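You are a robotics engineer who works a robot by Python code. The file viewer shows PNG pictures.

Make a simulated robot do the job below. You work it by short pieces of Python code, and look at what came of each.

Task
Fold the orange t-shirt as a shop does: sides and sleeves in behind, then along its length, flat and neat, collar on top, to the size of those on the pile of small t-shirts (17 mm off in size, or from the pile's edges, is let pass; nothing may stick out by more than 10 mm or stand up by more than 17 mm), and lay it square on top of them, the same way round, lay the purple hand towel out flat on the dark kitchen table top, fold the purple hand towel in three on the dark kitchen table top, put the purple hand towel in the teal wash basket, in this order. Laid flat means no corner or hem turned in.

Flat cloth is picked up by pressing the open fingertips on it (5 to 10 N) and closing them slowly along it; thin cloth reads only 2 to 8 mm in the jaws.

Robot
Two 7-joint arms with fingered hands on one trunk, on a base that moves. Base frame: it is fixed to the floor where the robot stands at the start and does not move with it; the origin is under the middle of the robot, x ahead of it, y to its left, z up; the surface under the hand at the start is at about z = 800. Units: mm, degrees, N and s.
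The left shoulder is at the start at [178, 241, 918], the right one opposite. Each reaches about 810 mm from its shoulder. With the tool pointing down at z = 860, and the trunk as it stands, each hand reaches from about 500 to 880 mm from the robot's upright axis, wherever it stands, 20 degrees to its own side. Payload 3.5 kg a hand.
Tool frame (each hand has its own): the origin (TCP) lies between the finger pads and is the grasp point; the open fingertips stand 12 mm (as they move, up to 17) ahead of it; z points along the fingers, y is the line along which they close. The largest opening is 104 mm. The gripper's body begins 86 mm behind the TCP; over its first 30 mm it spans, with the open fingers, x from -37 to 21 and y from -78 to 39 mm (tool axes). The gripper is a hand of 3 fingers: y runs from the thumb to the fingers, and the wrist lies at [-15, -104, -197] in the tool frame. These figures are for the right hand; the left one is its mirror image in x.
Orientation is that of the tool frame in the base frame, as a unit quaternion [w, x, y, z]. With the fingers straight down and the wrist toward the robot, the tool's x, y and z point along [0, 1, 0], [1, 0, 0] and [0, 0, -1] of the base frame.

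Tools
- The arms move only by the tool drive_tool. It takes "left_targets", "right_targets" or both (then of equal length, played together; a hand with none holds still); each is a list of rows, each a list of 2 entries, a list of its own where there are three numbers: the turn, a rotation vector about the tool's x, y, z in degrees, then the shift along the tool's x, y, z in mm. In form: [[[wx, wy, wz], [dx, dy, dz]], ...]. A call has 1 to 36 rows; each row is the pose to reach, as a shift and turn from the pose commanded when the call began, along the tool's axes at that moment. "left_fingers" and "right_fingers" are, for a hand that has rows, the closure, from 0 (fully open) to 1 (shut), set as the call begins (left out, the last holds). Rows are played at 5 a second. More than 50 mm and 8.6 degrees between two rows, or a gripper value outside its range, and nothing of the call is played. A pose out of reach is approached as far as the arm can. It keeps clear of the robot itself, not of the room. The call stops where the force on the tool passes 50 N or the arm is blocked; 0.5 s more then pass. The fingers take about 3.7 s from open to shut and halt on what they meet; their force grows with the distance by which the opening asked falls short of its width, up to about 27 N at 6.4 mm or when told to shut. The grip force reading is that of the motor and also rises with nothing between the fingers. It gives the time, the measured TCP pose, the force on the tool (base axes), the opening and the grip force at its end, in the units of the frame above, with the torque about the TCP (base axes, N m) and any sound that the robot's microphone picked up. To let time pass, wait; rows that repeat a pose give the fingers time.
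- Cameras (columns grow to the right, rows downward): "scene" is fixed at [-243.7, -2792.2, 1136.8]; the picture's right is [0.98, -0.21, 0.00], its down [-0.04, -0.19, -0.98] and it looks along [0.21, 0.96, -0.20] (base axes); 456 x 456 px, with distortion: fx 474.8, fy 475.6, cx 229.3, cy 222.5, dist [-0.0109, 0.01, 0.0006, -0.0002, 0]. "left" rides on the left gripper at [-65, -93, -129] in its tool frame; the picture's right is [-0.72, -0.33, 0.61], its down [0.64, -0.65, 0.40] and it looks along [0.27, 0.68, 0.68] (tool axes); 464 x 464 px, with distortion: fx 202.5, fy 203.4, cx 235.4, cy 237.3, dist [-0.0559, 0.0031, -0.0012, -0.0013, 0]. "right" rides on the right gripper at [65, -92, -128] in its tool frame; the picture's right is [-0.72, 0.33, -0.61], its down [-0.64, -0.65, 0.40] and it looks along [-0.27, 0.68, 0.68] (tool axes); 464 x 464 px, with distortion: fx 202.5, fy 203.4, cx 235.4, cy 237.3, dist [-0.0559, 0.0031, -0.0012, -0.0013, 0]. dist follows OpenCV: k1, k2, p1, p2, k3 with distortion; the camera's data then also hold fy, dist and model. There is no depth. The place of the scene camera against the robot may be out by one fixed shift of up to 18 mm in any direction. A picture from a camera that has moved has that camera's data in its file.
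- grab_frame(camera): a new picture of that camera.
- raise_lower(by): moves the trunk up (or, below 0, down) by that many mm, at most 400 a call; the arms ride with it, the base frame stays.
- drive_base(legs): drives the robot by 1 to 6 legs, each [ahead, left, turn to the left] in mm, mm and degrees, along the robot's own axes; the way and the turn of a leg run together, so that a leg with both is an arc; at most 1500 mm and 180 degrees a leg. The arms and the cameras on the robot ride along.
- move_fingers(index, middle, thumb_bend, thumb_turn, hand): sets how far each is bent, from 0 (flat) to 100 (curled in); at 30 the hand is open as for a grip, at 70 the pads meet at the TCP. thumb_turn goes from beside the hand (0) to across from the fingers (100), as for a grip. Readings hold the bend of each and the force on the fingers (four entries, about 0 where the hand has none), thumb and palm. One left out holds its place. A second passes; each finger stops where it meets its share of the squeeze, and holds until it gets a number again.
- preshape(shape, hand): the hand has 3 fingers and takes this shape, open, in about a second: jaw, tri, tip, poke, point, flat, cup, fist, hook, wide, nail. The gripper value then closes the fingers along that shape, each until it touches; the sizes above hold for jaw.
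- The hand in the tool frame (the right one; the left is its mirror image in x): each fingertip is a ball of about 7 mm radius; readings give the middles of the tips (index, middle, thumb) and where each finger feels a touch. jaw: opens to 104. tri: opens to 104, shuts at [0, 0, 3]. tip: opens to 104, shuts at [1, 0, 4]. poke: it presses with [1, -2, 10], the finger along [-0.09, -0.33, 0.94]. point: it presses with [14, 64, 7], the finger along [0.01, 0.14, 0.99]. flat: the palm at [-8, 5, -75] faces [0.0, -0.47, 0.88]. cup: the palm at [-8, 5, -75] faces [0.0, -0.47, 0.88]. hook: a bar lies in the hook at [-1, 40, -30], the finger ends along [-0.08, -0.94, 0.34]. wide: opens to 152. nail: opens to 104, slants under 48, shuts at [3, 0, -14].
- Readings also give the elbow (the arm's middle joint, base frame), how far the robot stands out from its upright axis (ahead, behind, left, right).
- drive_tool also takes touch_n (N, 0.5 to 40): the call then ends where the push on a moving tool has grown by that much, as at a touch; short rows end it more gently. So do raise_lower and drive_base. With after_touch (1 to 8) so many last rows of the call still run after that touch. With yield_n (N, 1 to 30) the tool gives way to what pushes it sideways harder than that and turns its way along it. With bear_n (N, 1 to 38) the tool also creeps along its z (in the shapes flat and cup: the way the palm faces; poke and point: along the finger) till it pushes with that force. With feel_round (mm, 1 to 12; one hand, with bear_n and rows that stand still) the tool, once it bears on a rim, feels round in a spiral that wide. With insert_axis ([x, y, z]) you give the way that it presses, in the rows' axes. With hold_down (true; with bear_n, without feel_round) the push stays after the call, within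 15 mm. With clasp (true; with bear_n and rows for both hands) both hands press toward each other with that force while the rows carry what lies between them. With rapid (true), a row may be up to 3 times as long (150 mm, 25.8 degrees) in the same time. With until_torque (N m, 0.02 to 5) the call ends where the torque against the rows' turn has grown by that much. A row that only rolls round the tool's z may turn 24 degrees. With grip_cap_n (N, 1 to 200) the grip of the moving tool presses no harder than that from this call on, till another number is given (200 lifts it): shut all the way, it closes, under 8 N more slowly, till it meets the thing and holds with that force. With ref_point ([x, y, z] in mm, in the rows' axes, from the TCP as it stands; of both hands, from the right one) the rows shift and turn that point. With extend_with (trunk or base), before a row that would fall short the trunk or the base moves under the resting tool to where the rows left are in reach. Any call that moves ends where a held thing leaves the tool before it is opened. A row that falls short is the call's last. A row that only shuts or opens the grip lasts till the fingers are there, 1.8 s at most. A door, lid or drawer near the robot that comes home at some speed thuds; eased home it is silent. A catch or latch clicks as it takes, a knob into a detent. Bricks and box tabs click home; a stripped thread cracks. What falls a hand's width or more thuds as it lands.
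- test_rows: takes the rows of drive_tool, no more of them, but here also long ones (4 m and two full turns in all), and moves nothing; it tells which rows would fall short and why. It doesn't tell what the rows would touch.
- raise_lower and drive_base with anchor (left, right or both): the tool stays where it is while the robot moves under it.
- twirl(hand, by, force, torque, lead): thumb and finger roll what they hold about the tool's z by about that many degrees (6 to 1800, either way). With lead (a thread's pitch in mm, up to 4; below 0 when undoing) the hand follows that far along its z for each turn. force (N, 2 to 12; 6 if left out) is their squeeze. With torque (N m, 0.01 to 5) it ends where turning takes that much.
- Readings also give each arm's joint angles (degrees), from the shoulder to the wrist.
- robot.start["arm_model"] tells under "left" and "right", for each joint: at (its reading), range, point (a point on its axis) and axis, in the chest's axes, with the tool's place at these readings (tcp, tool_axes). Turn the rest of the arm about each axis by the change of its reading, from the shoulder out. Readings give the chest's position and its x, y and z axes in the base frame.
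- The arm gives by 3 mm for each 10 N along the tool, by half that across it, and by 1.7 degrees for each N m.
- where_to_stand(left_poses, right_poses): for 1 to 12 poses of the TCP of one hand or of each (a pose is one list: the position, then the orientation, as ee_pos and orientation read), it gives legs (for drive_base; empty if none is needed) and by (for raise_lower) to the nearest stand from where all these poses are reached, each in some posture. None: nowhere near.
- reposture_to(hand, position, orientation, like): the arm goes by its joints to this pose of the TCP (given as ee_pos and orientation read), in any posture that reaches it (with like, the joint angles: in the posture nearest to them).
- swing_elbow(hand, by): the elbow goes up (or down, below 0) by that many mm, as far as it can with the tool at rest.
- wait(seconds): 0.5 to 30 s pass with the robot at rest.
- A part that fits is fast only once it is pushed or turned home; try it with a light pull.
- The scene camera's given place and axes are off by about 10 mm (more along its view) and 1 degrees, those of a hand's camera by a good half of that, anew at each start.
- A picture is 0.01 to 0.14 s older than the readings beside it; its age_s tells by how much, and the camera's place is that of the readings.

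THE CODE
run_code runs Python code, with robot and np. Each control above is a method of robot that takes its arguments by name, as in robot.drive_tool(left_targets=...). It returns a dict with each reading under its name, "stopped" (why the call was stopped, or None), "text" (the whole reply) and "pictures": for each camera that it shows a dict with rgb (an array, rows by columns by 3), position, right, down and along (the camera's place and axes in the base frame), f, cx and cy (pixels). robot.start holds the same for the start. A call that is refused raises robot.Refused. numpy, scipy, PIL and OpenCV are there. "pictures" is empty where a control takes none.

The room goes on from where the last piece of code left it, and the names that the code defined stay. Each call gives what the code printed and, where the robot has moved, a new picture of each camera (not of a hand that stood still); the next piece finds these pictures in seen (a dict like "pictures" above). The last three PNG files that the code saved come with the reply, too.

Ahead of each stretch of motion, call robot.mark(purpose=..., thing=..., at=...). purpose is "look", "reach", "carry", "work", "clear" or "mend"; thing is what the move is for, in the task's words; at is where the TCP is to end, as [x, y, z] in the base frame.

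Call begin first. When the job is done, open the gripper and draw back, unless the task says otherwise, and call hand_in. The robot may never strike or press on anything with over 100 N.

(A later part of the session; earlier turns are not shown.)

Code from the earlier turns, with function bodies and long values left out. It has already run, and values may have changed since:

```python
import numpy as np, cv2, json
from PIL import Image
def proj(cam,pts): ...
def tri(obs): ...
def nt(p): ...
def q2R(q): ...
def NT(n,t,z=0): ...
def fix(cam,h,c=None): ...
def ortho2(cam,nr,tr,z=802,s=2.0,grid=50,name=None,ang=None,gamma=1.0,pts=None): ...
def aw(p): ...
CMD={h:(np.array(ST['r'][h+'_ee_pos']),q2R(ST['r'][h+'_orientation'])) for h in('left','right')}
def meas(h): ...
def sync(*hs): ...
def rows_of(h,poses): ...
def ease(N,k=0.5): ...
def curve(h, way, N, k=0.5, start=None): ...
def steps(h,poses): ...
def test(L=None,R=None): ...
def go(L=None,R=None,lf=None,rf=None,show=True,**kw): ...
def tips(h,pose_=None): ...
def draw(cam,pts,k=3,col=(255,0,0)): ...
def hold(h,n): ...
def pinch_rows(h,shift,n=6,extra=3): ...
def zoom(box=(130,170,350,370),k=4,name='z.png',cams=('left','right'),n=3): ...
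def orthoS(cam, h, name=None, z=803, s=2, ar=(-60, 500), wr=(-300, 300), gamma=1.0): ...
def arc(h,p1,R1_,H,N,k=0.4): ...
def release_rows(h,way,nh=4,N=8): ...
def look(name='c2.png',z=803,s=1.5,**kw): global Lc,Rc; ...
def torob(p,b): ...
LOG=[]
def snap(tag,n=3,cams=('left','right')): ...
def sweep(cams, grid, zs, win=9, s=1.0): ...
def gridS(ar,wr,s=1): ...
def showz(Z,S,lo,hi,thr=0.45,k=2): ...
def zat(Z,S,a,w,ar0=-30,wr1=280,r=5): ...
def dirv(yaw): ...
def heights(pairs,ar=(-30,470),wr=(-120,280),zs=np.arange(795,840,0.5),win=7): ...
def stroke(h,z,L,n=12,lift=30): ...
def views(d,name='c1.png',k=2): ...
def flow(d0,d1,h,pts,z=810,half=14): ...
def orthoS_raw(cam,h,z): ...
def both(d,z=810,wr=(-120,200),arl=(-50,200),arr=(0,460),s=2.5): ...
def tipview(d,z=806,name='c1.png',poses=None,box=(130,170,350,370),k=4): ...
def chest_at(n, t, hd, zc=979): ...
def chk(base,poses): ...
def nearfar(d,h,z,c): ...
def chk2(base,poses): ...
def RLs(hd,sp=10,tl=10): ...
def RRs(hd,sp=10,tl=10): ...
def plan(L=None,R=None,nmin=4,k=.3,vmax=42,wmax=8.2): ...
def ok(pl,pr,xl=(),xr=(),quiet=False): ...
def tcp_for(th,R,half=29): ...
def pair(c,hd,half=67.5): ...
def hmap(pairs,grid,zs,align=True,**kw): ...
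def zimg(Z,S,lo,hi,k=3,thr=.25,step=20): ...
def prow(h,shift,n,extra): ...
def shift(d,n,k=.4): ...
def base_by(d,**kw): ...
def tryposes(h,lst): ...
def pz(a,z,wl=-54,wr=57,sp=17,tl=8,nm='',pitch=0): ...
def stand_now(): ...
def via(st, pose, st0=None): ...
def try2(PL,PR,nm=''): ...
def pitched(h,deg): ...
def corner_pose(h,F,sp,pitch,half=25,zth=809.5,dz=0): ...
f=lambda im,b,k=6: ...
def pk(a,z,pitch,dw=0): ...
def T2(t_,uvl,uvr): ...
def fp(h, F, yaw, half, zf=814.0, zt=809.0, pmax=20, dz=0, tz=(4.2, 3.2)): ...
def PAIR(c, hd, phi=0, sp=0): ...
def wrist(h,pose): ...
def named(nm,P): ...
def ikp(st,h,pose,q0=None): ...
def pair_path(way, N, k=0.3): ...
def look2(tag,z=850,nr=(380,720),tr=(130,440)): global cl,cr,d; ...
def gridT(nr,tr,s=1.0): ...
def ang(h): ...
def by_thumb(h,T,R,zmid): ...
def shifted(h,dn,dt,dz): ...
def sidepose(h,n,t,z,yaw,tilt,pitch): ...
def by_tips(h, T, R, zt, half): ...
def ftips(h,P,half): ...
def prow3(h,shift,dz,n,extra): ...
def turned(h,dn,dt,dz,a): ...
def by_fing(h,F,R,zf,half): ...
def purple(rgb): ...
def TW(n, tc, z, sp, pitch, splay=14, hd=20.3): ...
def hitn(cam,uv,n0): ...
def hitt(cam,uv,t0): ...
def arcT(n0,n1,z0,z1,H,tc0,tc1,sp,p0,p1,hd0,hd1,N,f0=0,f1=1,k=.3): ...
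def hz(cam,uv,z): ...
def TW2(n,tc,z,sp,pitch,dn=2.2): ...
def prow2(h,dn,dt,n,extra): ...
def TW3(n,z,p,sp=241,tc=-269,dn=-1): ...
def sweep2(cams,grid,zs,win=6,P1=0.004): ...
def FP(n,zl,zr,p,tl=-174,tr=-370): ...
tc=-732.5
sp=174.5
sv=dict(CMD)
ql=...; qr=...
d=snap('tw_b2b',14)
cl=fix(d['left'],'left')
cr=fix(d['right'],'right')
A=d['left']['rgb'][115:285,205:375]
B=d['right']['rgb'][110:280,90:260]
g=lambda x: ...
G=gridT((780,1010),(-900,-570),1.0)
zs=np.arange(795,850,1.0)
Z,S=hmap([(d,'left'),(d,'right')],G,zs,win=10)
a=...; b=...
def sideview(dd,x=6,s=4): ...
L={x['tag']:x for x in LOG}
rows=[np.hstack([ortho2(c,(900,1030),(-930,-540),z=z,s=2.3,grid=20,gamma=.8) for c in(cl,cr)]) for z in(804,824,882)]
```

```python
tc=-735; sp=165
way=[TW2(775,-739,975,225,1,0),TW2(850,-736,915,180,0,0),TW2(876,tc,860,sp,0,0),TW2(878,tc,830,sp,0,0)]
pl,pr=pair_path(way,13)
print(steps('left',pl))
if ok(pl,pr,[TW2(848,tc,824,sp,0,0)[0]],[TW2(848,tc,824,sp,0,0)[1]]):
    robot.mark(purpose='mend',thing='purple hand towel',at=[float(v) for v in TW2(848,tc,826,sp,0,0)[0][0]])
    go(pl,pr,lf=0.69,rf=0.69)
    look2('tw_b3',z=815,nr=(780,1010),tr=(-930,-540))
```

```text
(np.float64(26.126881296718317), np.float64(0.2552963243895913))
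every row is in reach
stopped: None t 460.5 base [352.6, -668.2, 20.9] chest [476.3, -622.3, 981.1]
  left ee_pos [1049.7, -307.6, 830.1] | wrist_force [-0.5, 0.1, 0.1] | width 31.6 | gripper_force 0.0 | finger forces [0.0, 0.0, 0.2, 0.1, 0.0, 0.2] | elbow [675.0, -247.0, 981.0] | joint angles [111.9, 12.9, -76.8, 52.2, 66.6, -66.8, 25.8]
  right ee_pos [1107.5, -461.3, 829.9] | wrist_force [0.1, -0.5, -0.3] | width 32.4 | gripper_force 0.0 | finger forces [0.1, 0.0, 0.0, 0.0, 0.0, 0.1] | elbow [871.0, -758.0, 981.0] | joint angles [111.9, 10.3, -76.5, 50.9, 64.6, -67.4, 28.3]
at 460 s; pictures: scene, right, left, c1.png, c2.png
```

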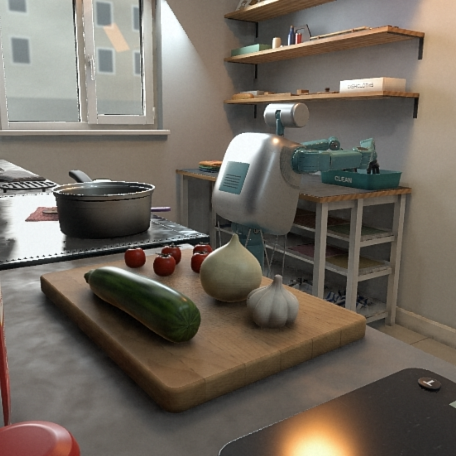

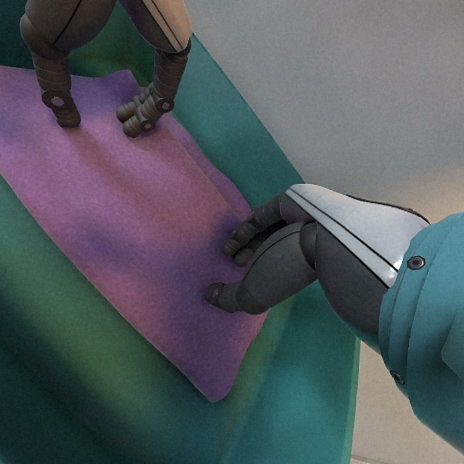

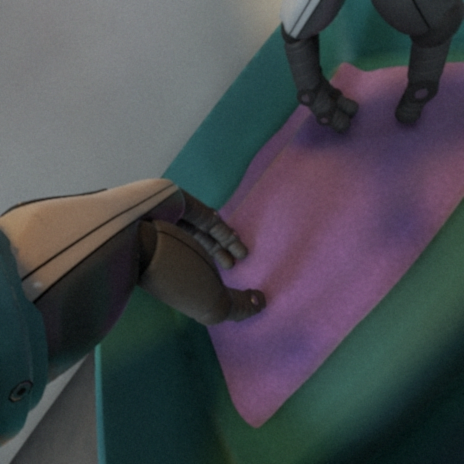

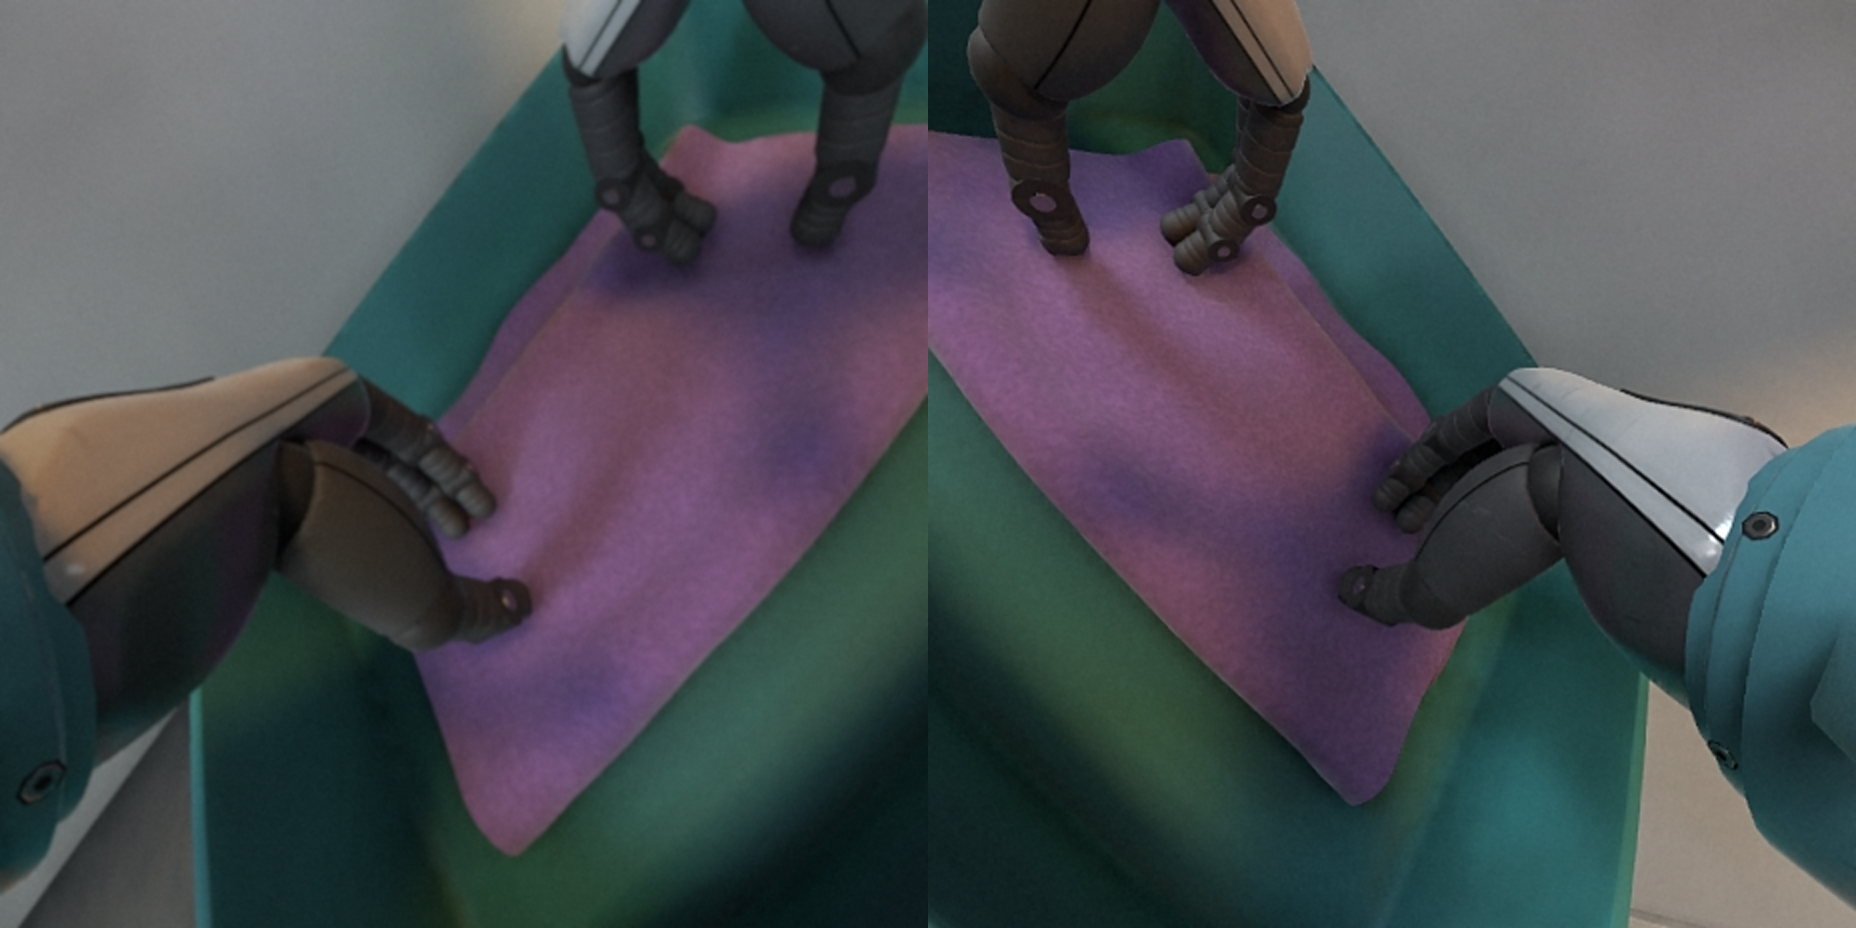

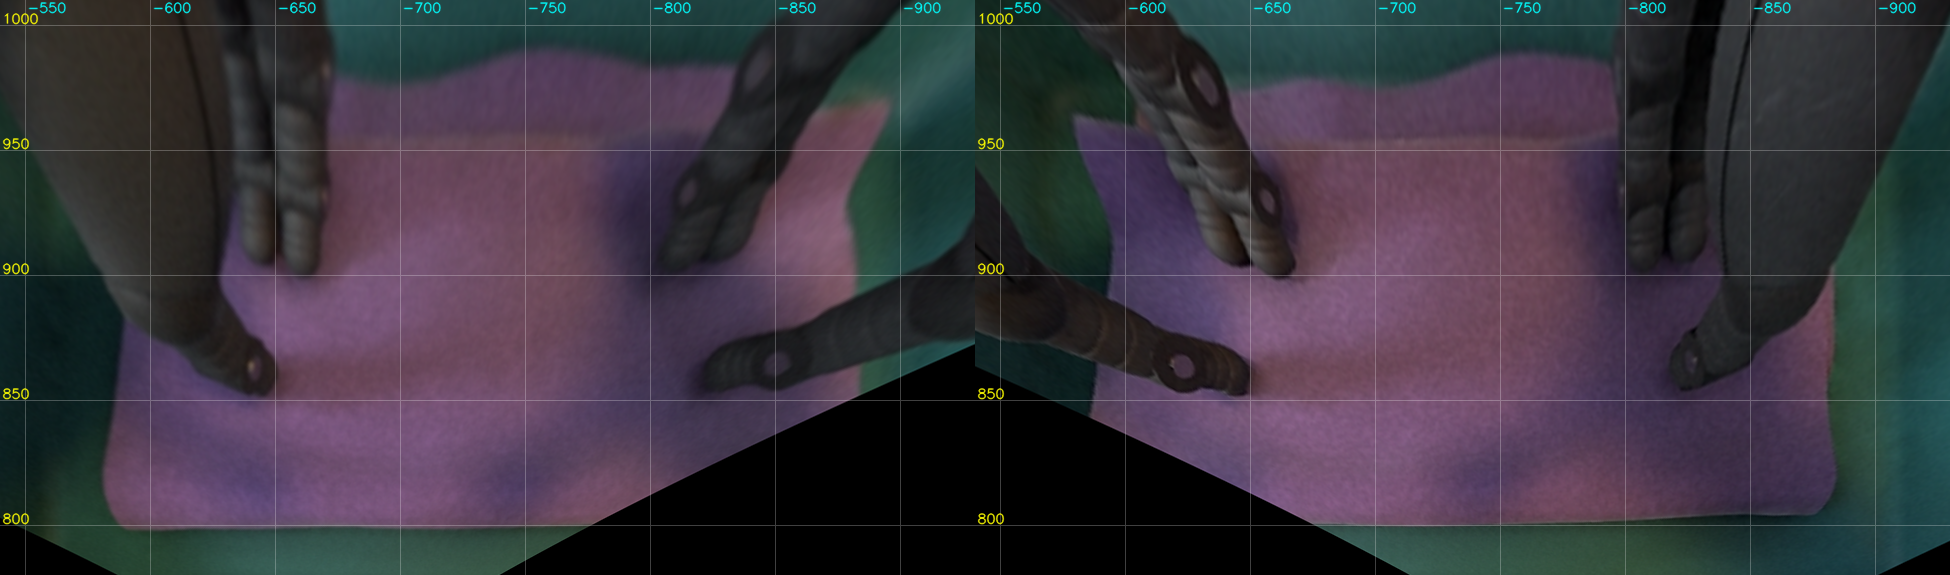

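```python
go(hold('left',4),hold('right',4),bear_n=3)
go(prow2('left',-28,0,8,1),prow2('right',-28,0,8,1),bear_n=3)
look2('tw_b4',z=815,nr=(750,1010),tr=(-930,-540))
print({h:np.round(nt(meas(h)[0]),1) for h in CMD})
```

```text
stopped: None t 461.8 base [352.6, -668.2, 20.9] chest [476.1, -622.4, 981.2]
  left ee_pos [1049.7, -307.8, 826.3] | wrist_force [0.0, 1.1, 1.5] | width 33.2 | gripper_force 0.0 | finger forces [0.0, 0.0, 0.0, 0.0, 0.0, 0.0] | elbow [674.0, -246.0, 978.0] | joint angles [111.5, 13.0, -76.8, 52.5, 66.3, -66.4, 26.0]
  right ee_pos [1107.3, -461.4, 826.6] | wrist_force [0.7, 0.2, 2.1] | width 31.2 | gripper_force 0.0 | finger forces [0.0, 0.0, 0.0, 0.0, 0.0, 0.0] | elbow [871.0, -758.0, 979.0] | joint angles [111.5, 10.4, -76.5, 51.1, 64.4, -67.2, 28.5]
stopped: None t 464.1 base [352.6, -668.2, 20.9] chest [476.0, -622.4, 981.2]
  left ee_pos [1024.0, -317.8, 825.8] | wrist_force [1.6, 0.4, 3.2] | width 31.2 | gripper_force 0.0 | finger forces [0.1, 0.1, 0.0, 0.1, 0.0, 0.0] | elbow [659.0, -221.0, 973.0] | joint angles [110.5, 18.6, -77.1, 65.7, 64.0, -69.3, 33.5]
  right ee_pos [1080.9, -472.0, 824.6] | wrist_force [0.0, 0.9, 2.3] | width 25.6 | gripper_force 1.9 | finger forces [0.0, 0.0, 0.1, 0.1, 0.0, 0.0] | elbow [878.0, -788.0, 972.0] | joint angles [110.3, 16.2, -76.8, 64.9, 62.1, -70.4, 36.3]
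{'left': array([ 850.1, -653.3,  825.8]), 'right': array([ 850. , -817.7,  824.6])}
at 464 s; pictures: scene, right, left, c1.png, c2.png
```

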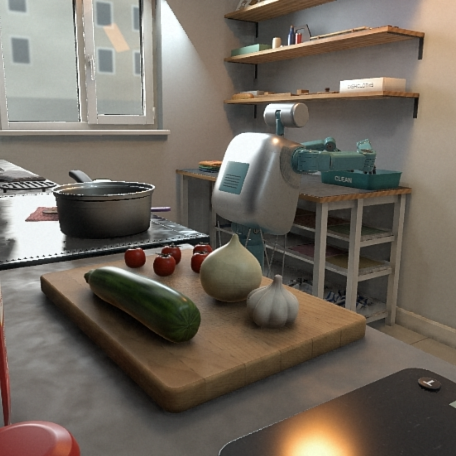

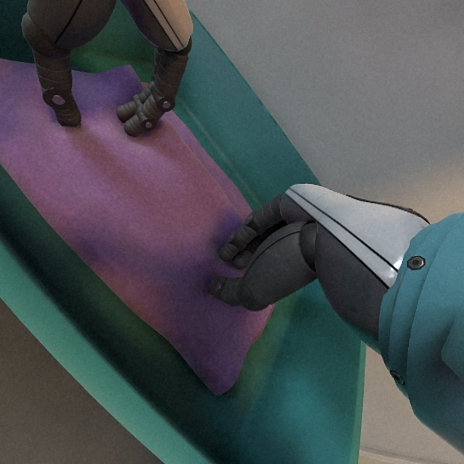

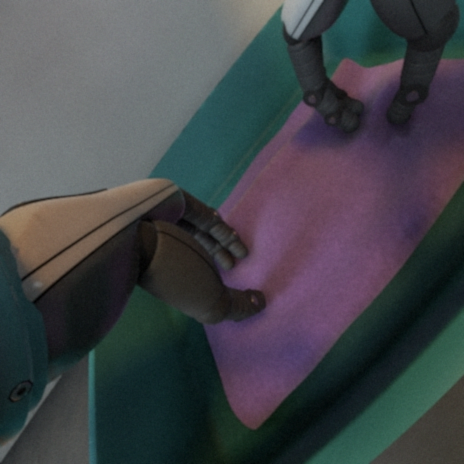

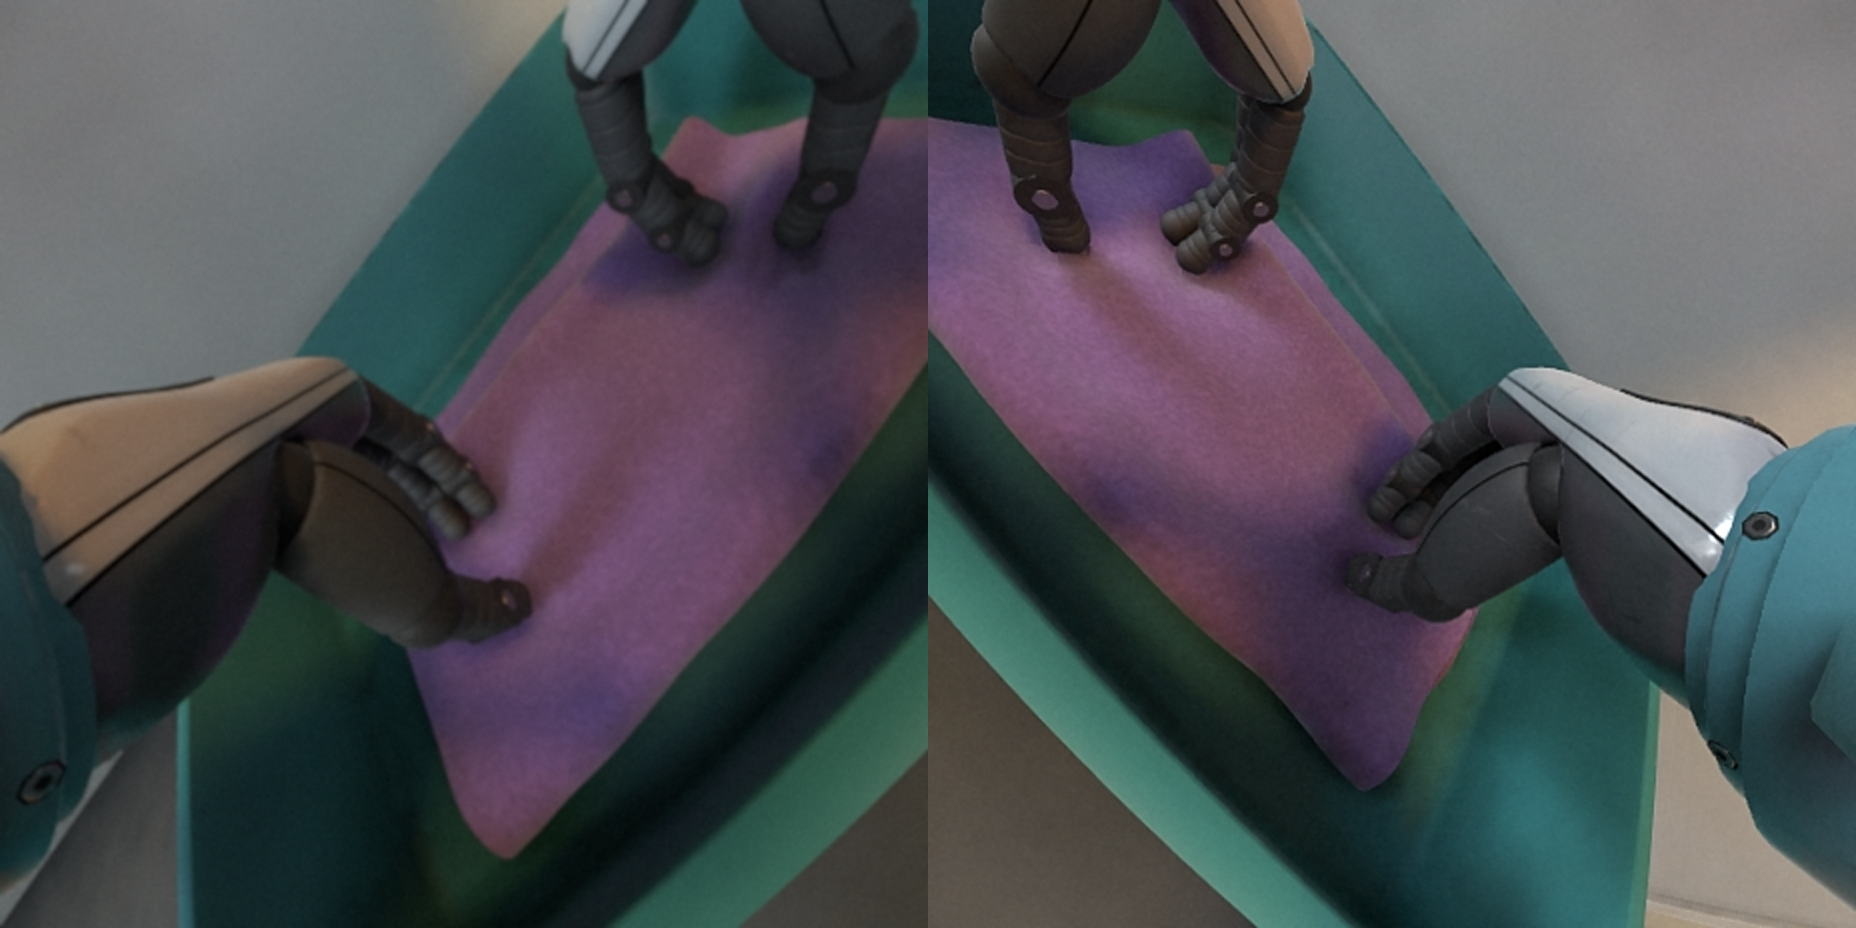

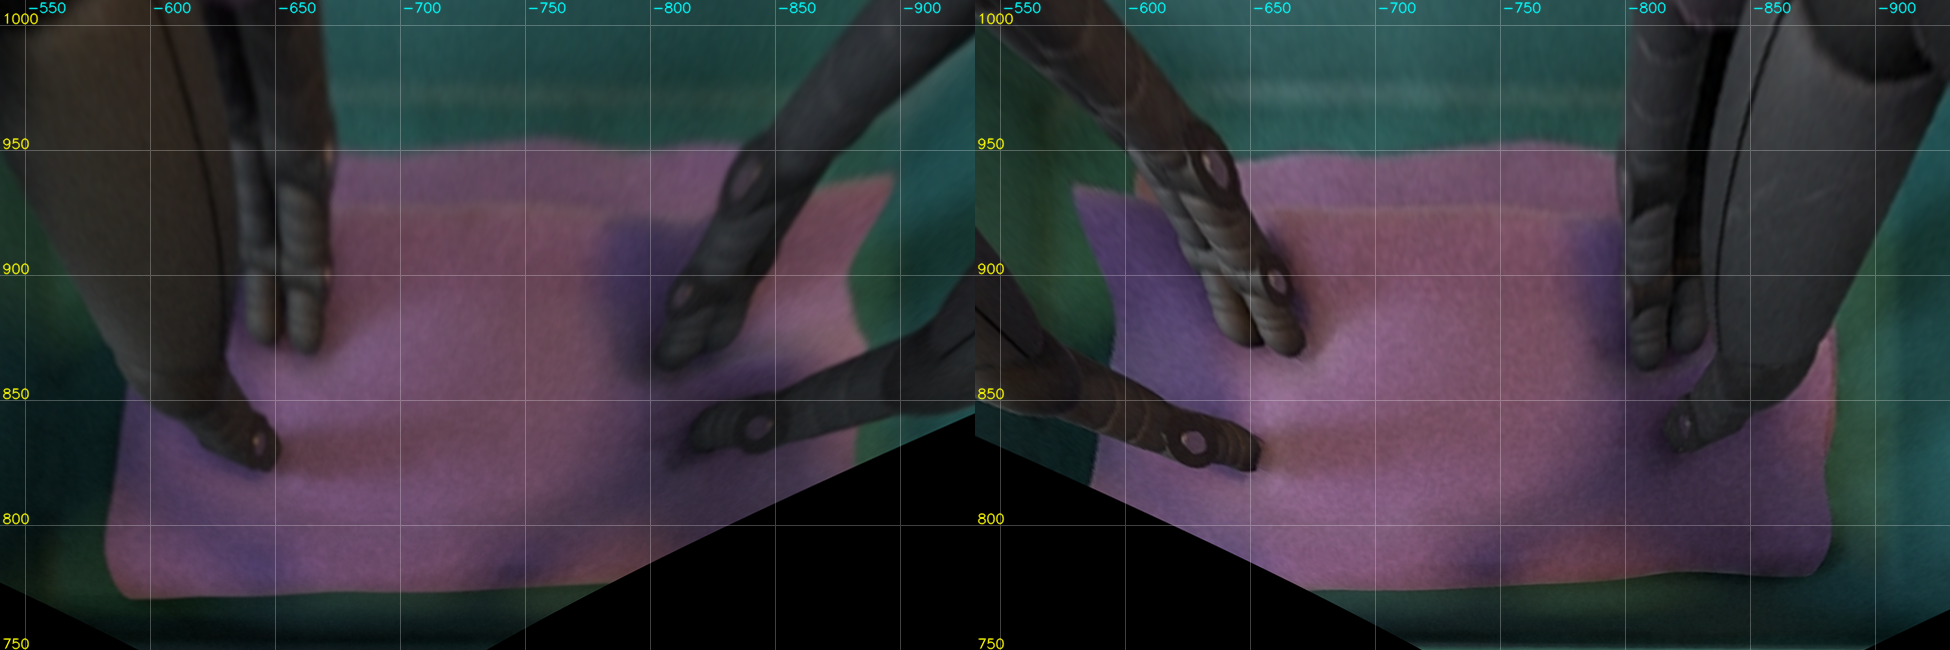

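```python
sync()
half=(28+14)/2
W=TW(0,0,0,245,0); RL,RR=W[0][1],W[1][1]
PL=by_fing('left',(934,-650),RL,823,half); PR=by_fing('right',(936,-822),RR,823,half)
print(np.round(nt(PL[0])),np.round(nt(PR[0]))); print(np.round(ftips('left',PL,half)))
w1=[shifted('left',4,0,18),shifted('right',4,0,19)]; w2=[(PL[0]+NT(-22,0,24),RL),(PR[0]+NT(-22,0,24),RR)]; w3=[(PL[0]+NT(1,0,15),RL),(PR[0]+NT(1,0,15),RR)]
pl,pr=pair_path([w1,w2,w3,[PL,PR]],9)
if ok(pl,pr):
    robot.mark(purpose='mend',thing='purple hand towel',at=[float(v) for v in PL[0]])
    go(pl,pr,lf=0.73,rf=0.73)
    look2('tw_b5',z=815,nr=(800,1010),tr=(-930,-540))
    print(np.round(nt(tips('left')),1),np.round(nt(tips('right')),1))
```

```text
[ 913. -647.  827.] [ 915. -825.  827.]
[[ 932. -658.  823.]
 [ 936. -642.  823.]
 [ 892. -643.  824.]]
every row is in reach
stopped: stopped in row 4 (left hand): the held thing left the tool; the commanded pose is now the measured one t 465.3 base [352.6, -668.2, 20.9] chest [476.4, -622.2, 981.0]
  left ee_pos [1033.3, -312.3, 845.9] | wrist_force [-0.1, 0.1, -0.5] | width 28.0 | gripper_force 0.2 | finger forces [0.0, 0.0, 0.0, 0.0, 0.0, 0.0] | elbow [666.0, -231.0, 985.0] | joint angles [112.6, 16.2, -75.7, 60.0, 65.7, -70.4, 29.6]
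  right ee_pos [1092.0, -468.6, 845.7] | wrist_force [0.6, -0.5, -1.0] | width 29.6 | gripper_force 0.1 | finger forces [0.0, 0.0, 0.0, 0.0, 0.0, 0.1] | elbow [875.0, -775.0, 984.0] | joint angles [112.5, 13.6, -75.3, 58.7, 63.8, -71.2, 32.0]
[[ 879.8 -662.8  841.7]
 [ 883.1 -645.6  842. ]
 [ 839.8 -646.4  843.5]] [[ 879.9 -807.6  841.6]
 [ 884.3 -824.6  841.7]
 [ 840.  -823.2  843. ]]
at 465 s; pictures: scene, right, left, c1.png, c2.png
```

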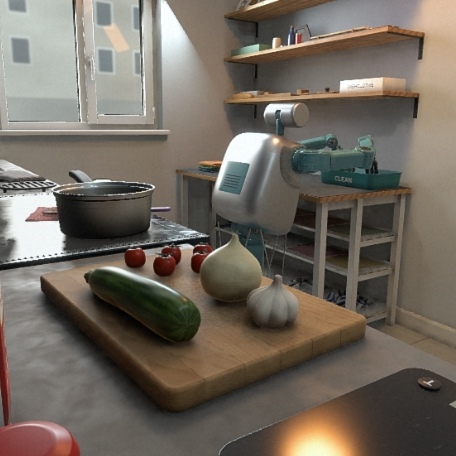

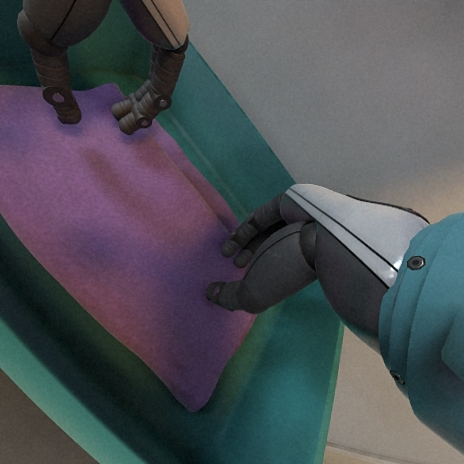

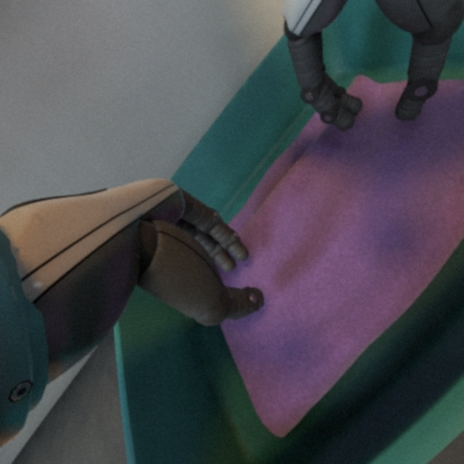

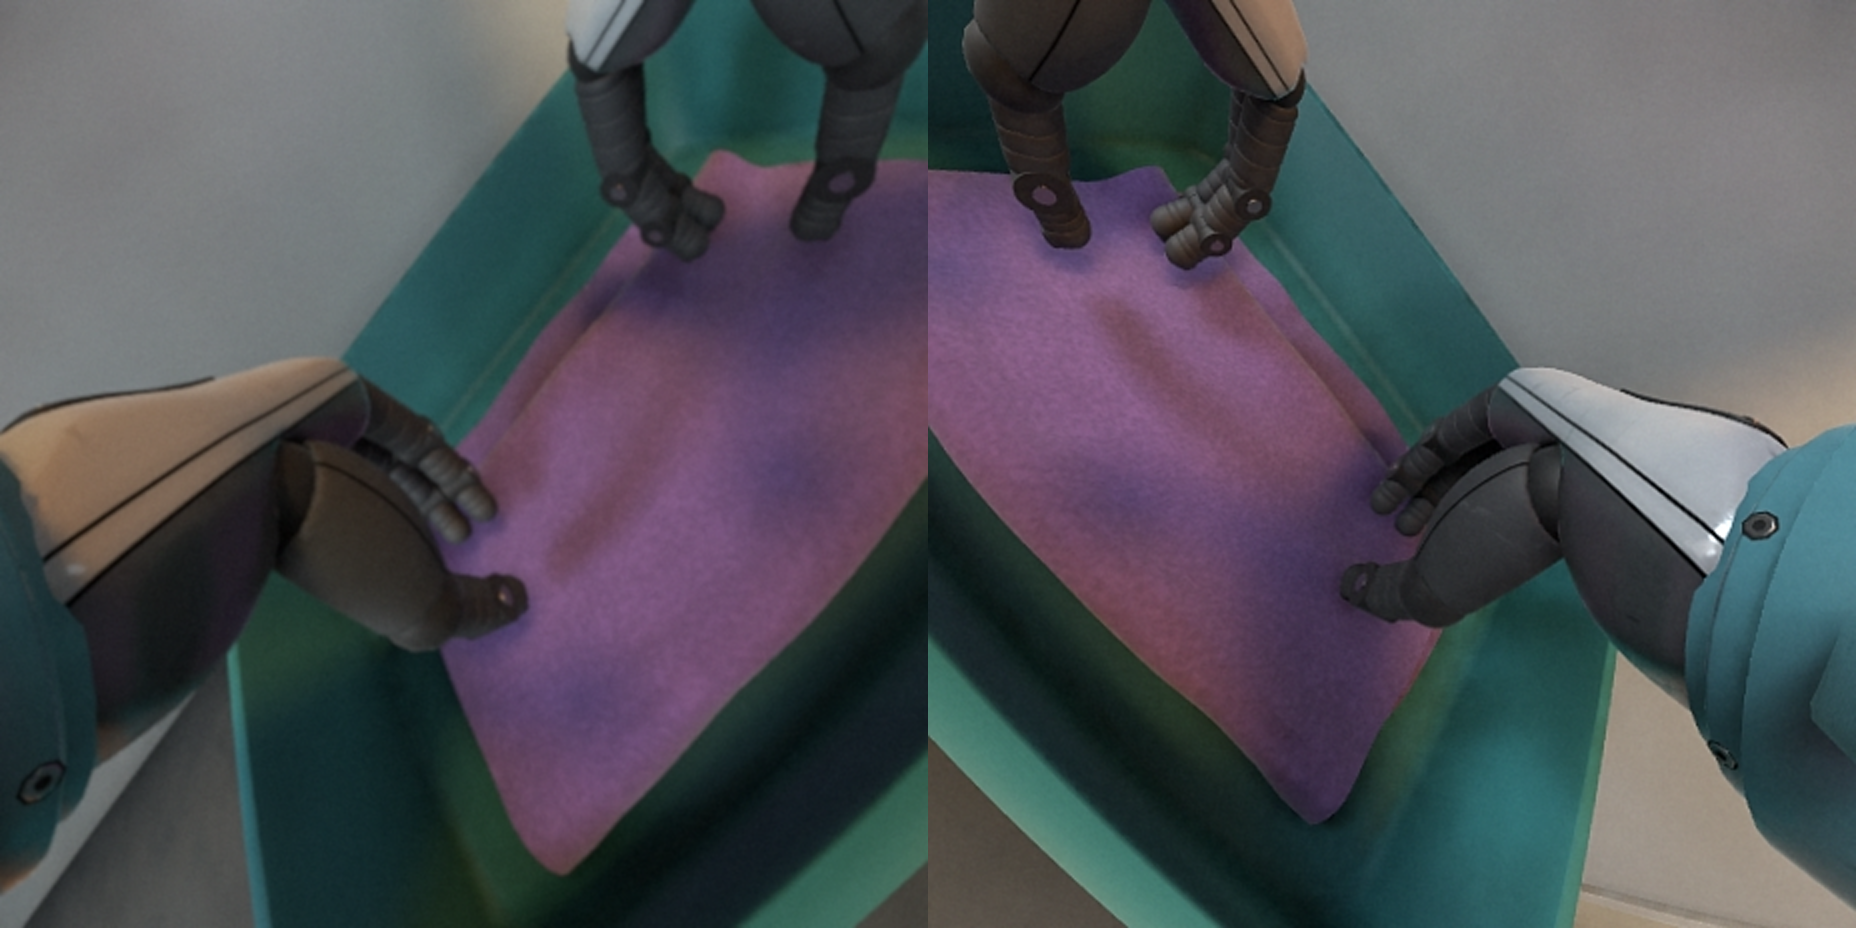

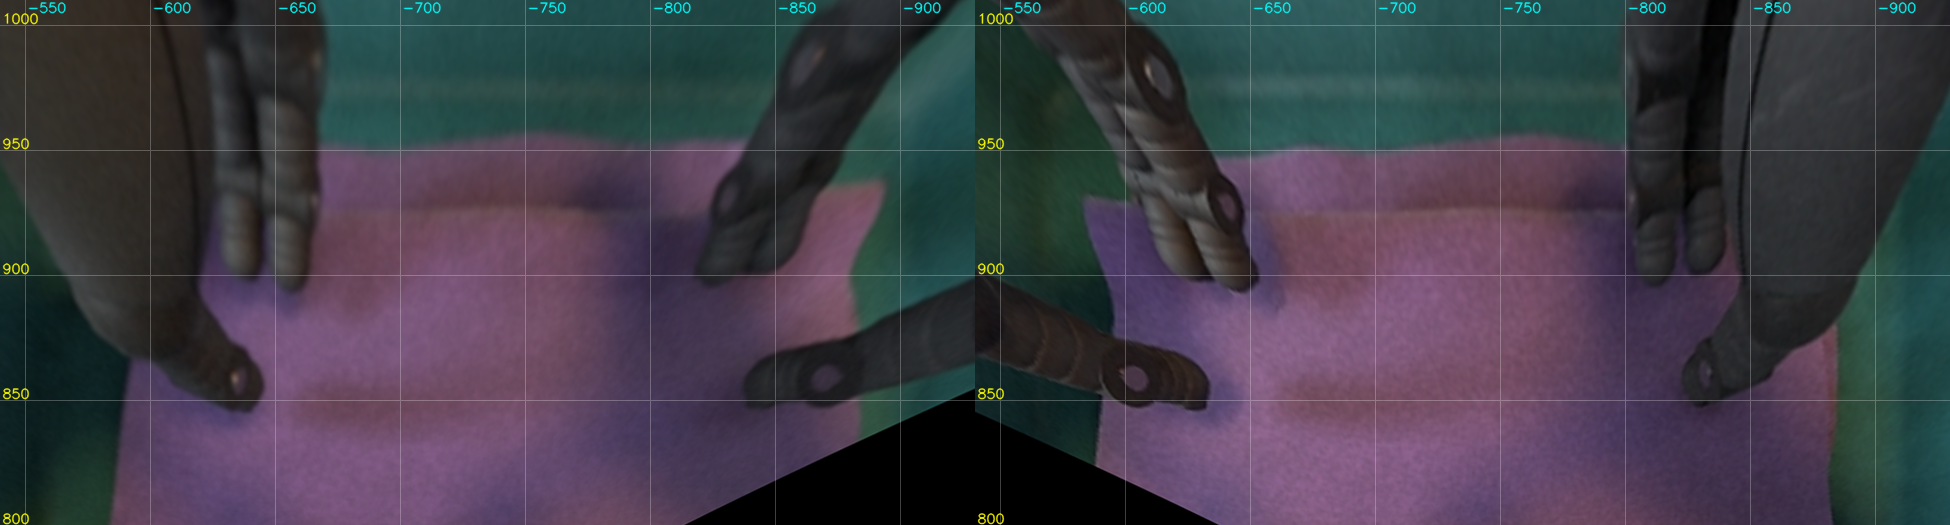

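```python
sync()
pl,pr=pair_path([w2,w3,[PL,PR]],7)
if ok(pl,pr):
    go(pl,pr)
    look2('tw_b6',z=815,nr=(800,1010),tr=(-930,-540))
    print(np.round(nt(tips('left')),1),np.round(nt(tips('right')),1))
```

```text
every row is in reach
stopped: None t 467.5 base [352.6, -668.2, 20.9] chest [476.5, -622.2, 980.5]
  left ee_pos [1080.3, -290.5, 826.9] | wrist_force [0.3, 0.7, 0.8] | width 27.6 | gripper_force 0.0 | finger forces [0.1, 0.0, 0.0, 0.0, 0.1, 0.0] | elbow [698.0, -304.0, 990.0] | joint angles [113.4, 1.1, -72.3, 25.0, 68.9, -62.3, 9.3]
  right ee_pos [1144.0, -456.1, 826.9] | wrist_force [0.7, -0.1, -0.8] | width 29.2 | gripper_force 0.0 | finger forces [0.0, 0.0, 0.0, 0.0, 0.0, 0.0] | elbow [844.0, -694.0, 994.0] | joint angles [114.5, -2.8, -74.3, 19.5, 70.5, -61.1, 9.5]
[[ 931.5 -658.7  822.6]
 [ 934.7 -641.4  823. ]
 [ 891.5 -642.3  824.5]] [[ 933.1 -813.9  822.9]
 [ 937.4 -831.   823. ]
 [ 893.1 -829.5  824.1]]
at 468 s; pictures: scene, right, left, c1.png, c2.png
```

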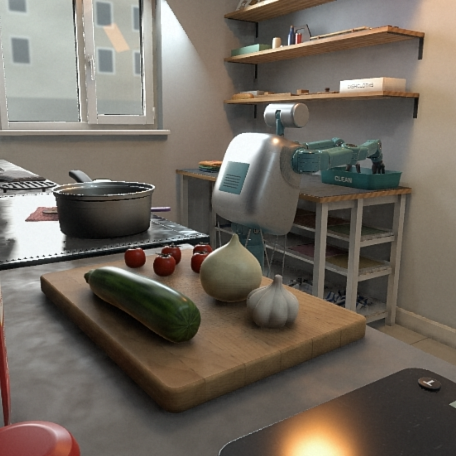

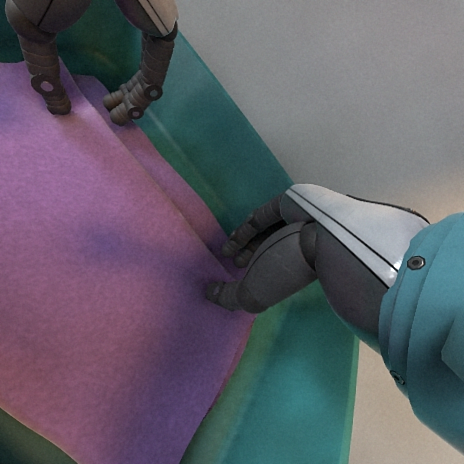

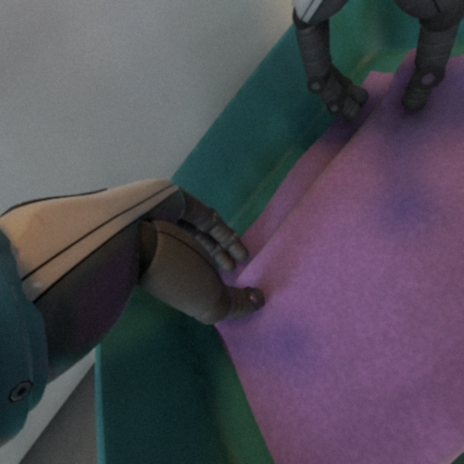

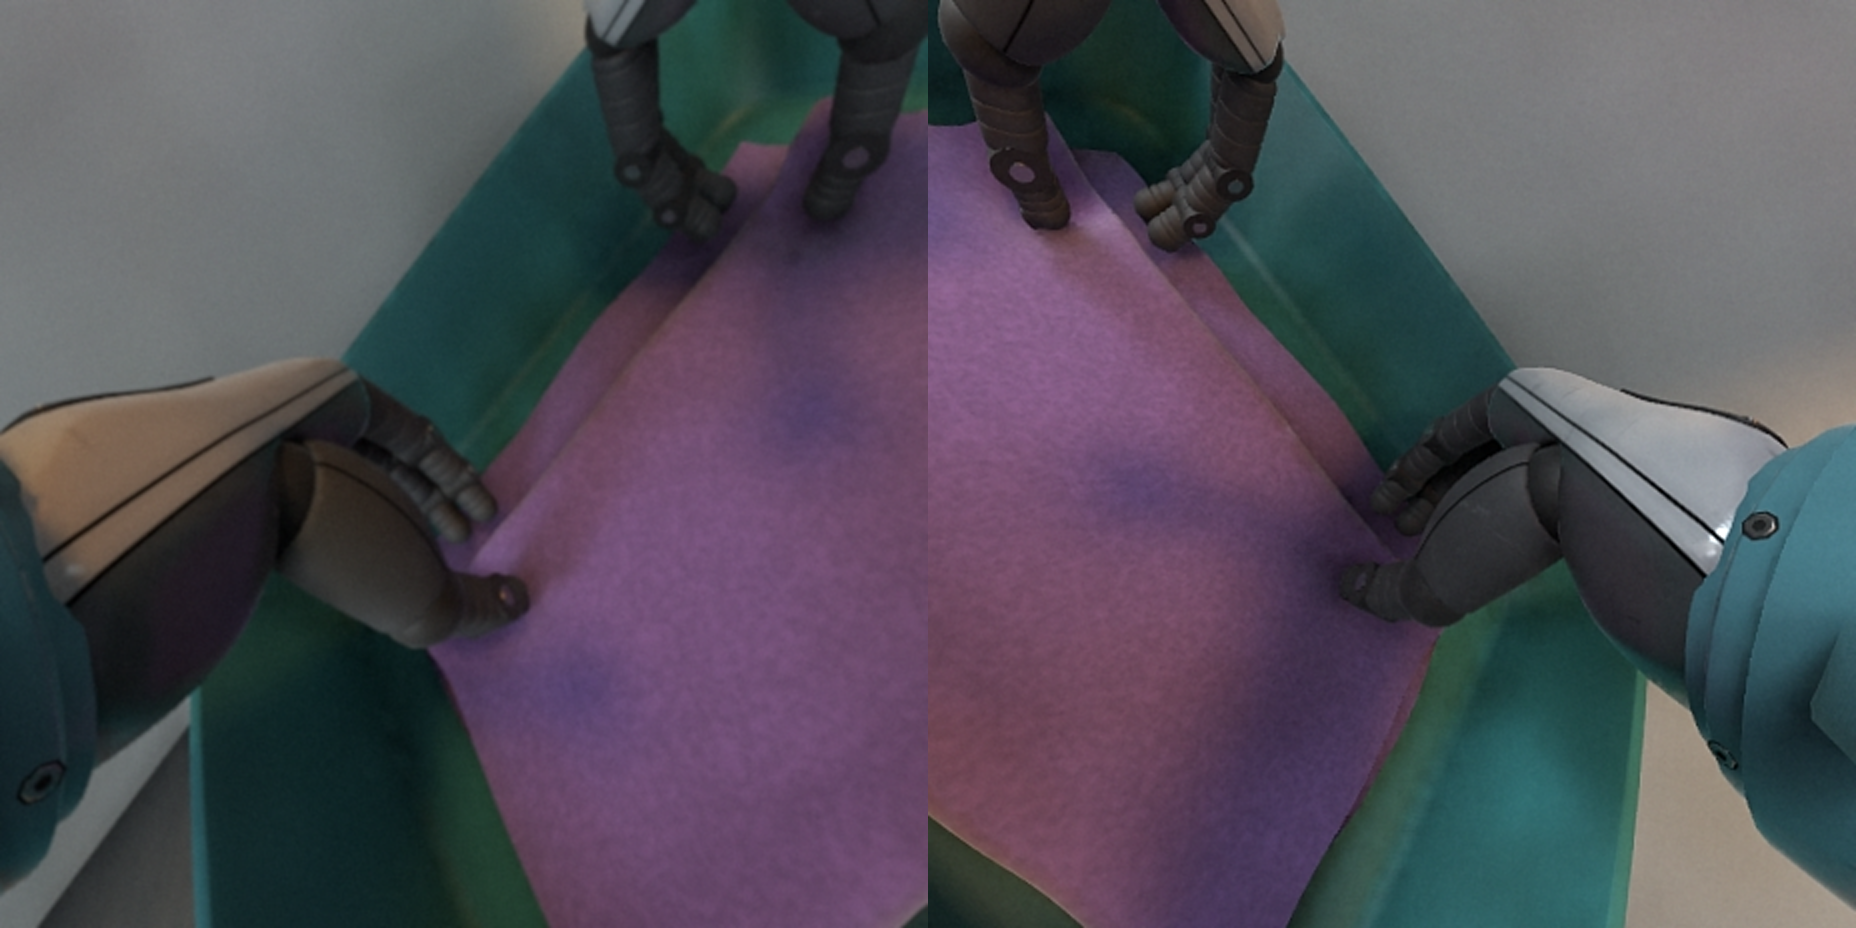

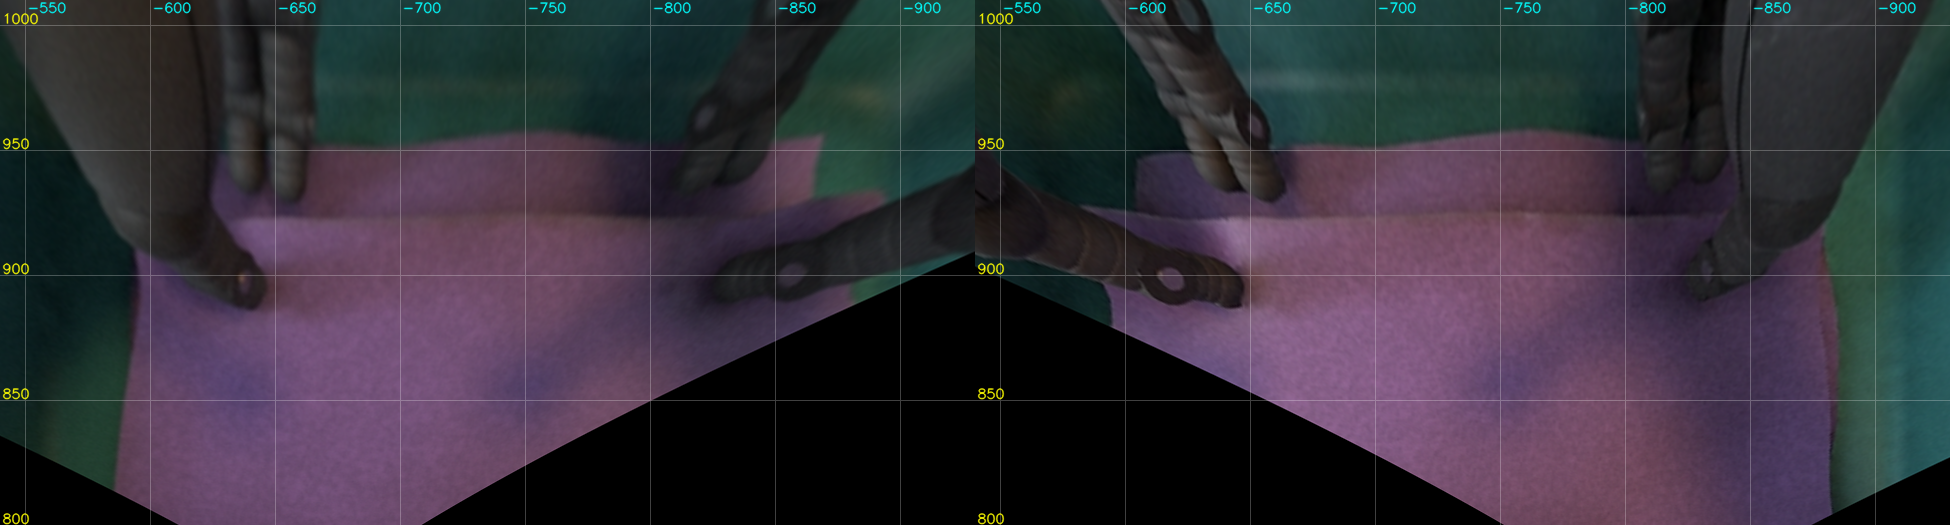

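```python
def crow(h,dt):
    p,R=CMD[h]; return [(p+NT(-9*max(0,min(1,i/6)),dt*max(0,min(1,i/6)),-3*min(1,(i+1)/2)),R) for i in range(11)]
robot.mark(purpose='mend',thing='purple hand towel',at=[float(v) for v in crow('left',0)[-1][0]])
go(crow('left',-1),crow('right',1),lf=1,rf=1,grip_cap_n=14)
look2('tw_b7',z=815,nr=(800,1010),tr=(-930,-540))
print(np.round(nt(tips('left')),1),np.round(nt(tips('right')),1)); print({h:np.round(nt(meas(h)[0]),1) for h in CMD})
```

```text
stopped: None t 469.8 base [352.6, -668.2, 20.9] chest [476.1, -622.3, 980.6]
  left ee_pos [1072.3, -295.3, 825.6] | wrist_force [0.0, -1.0, 2.0] | width 0.0 | gripper_force 14.5 | finger forces [0.0, 0.1, 0.0, 0.0, 0.0, 0.0] | elbow [691.0, -281.0, 982.0] | joint angles [112.0, 5.6, -73.3, 35.3, 67.1, -63.9, 15.4]
  right ee_pos [1134.5, -458.1, 825.0] | wrist_force [-0.9, 1.4, 2.7] | width 0.0 | gripper_force 14.4 | finger forces [0.1, 0.1, 0.0, 0.1, 0.0, 0.0] | elbow [858.0, -722.0, 986.0] | joint angles [112.9, 3.1, -75.7, 32.9, 68.2, -63.1, 17.3]
[[ 907.7 -655.   821.5]
 [ 912.  -639.1  820. ]
 [ 892.6 -643.9  820.6]] [[ 910.4 -819.1  819.7]
 [ 913.6 -834.1  819.9]
 [ 896.1 -827.7  821.1]]
{'left': array([ 903.2, -649. ,  825.6]), 'right': array([ 905.1, -823.2,  825. ])}
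at 470 s; pictures: scene, right, left, c1.png, c2.png
```

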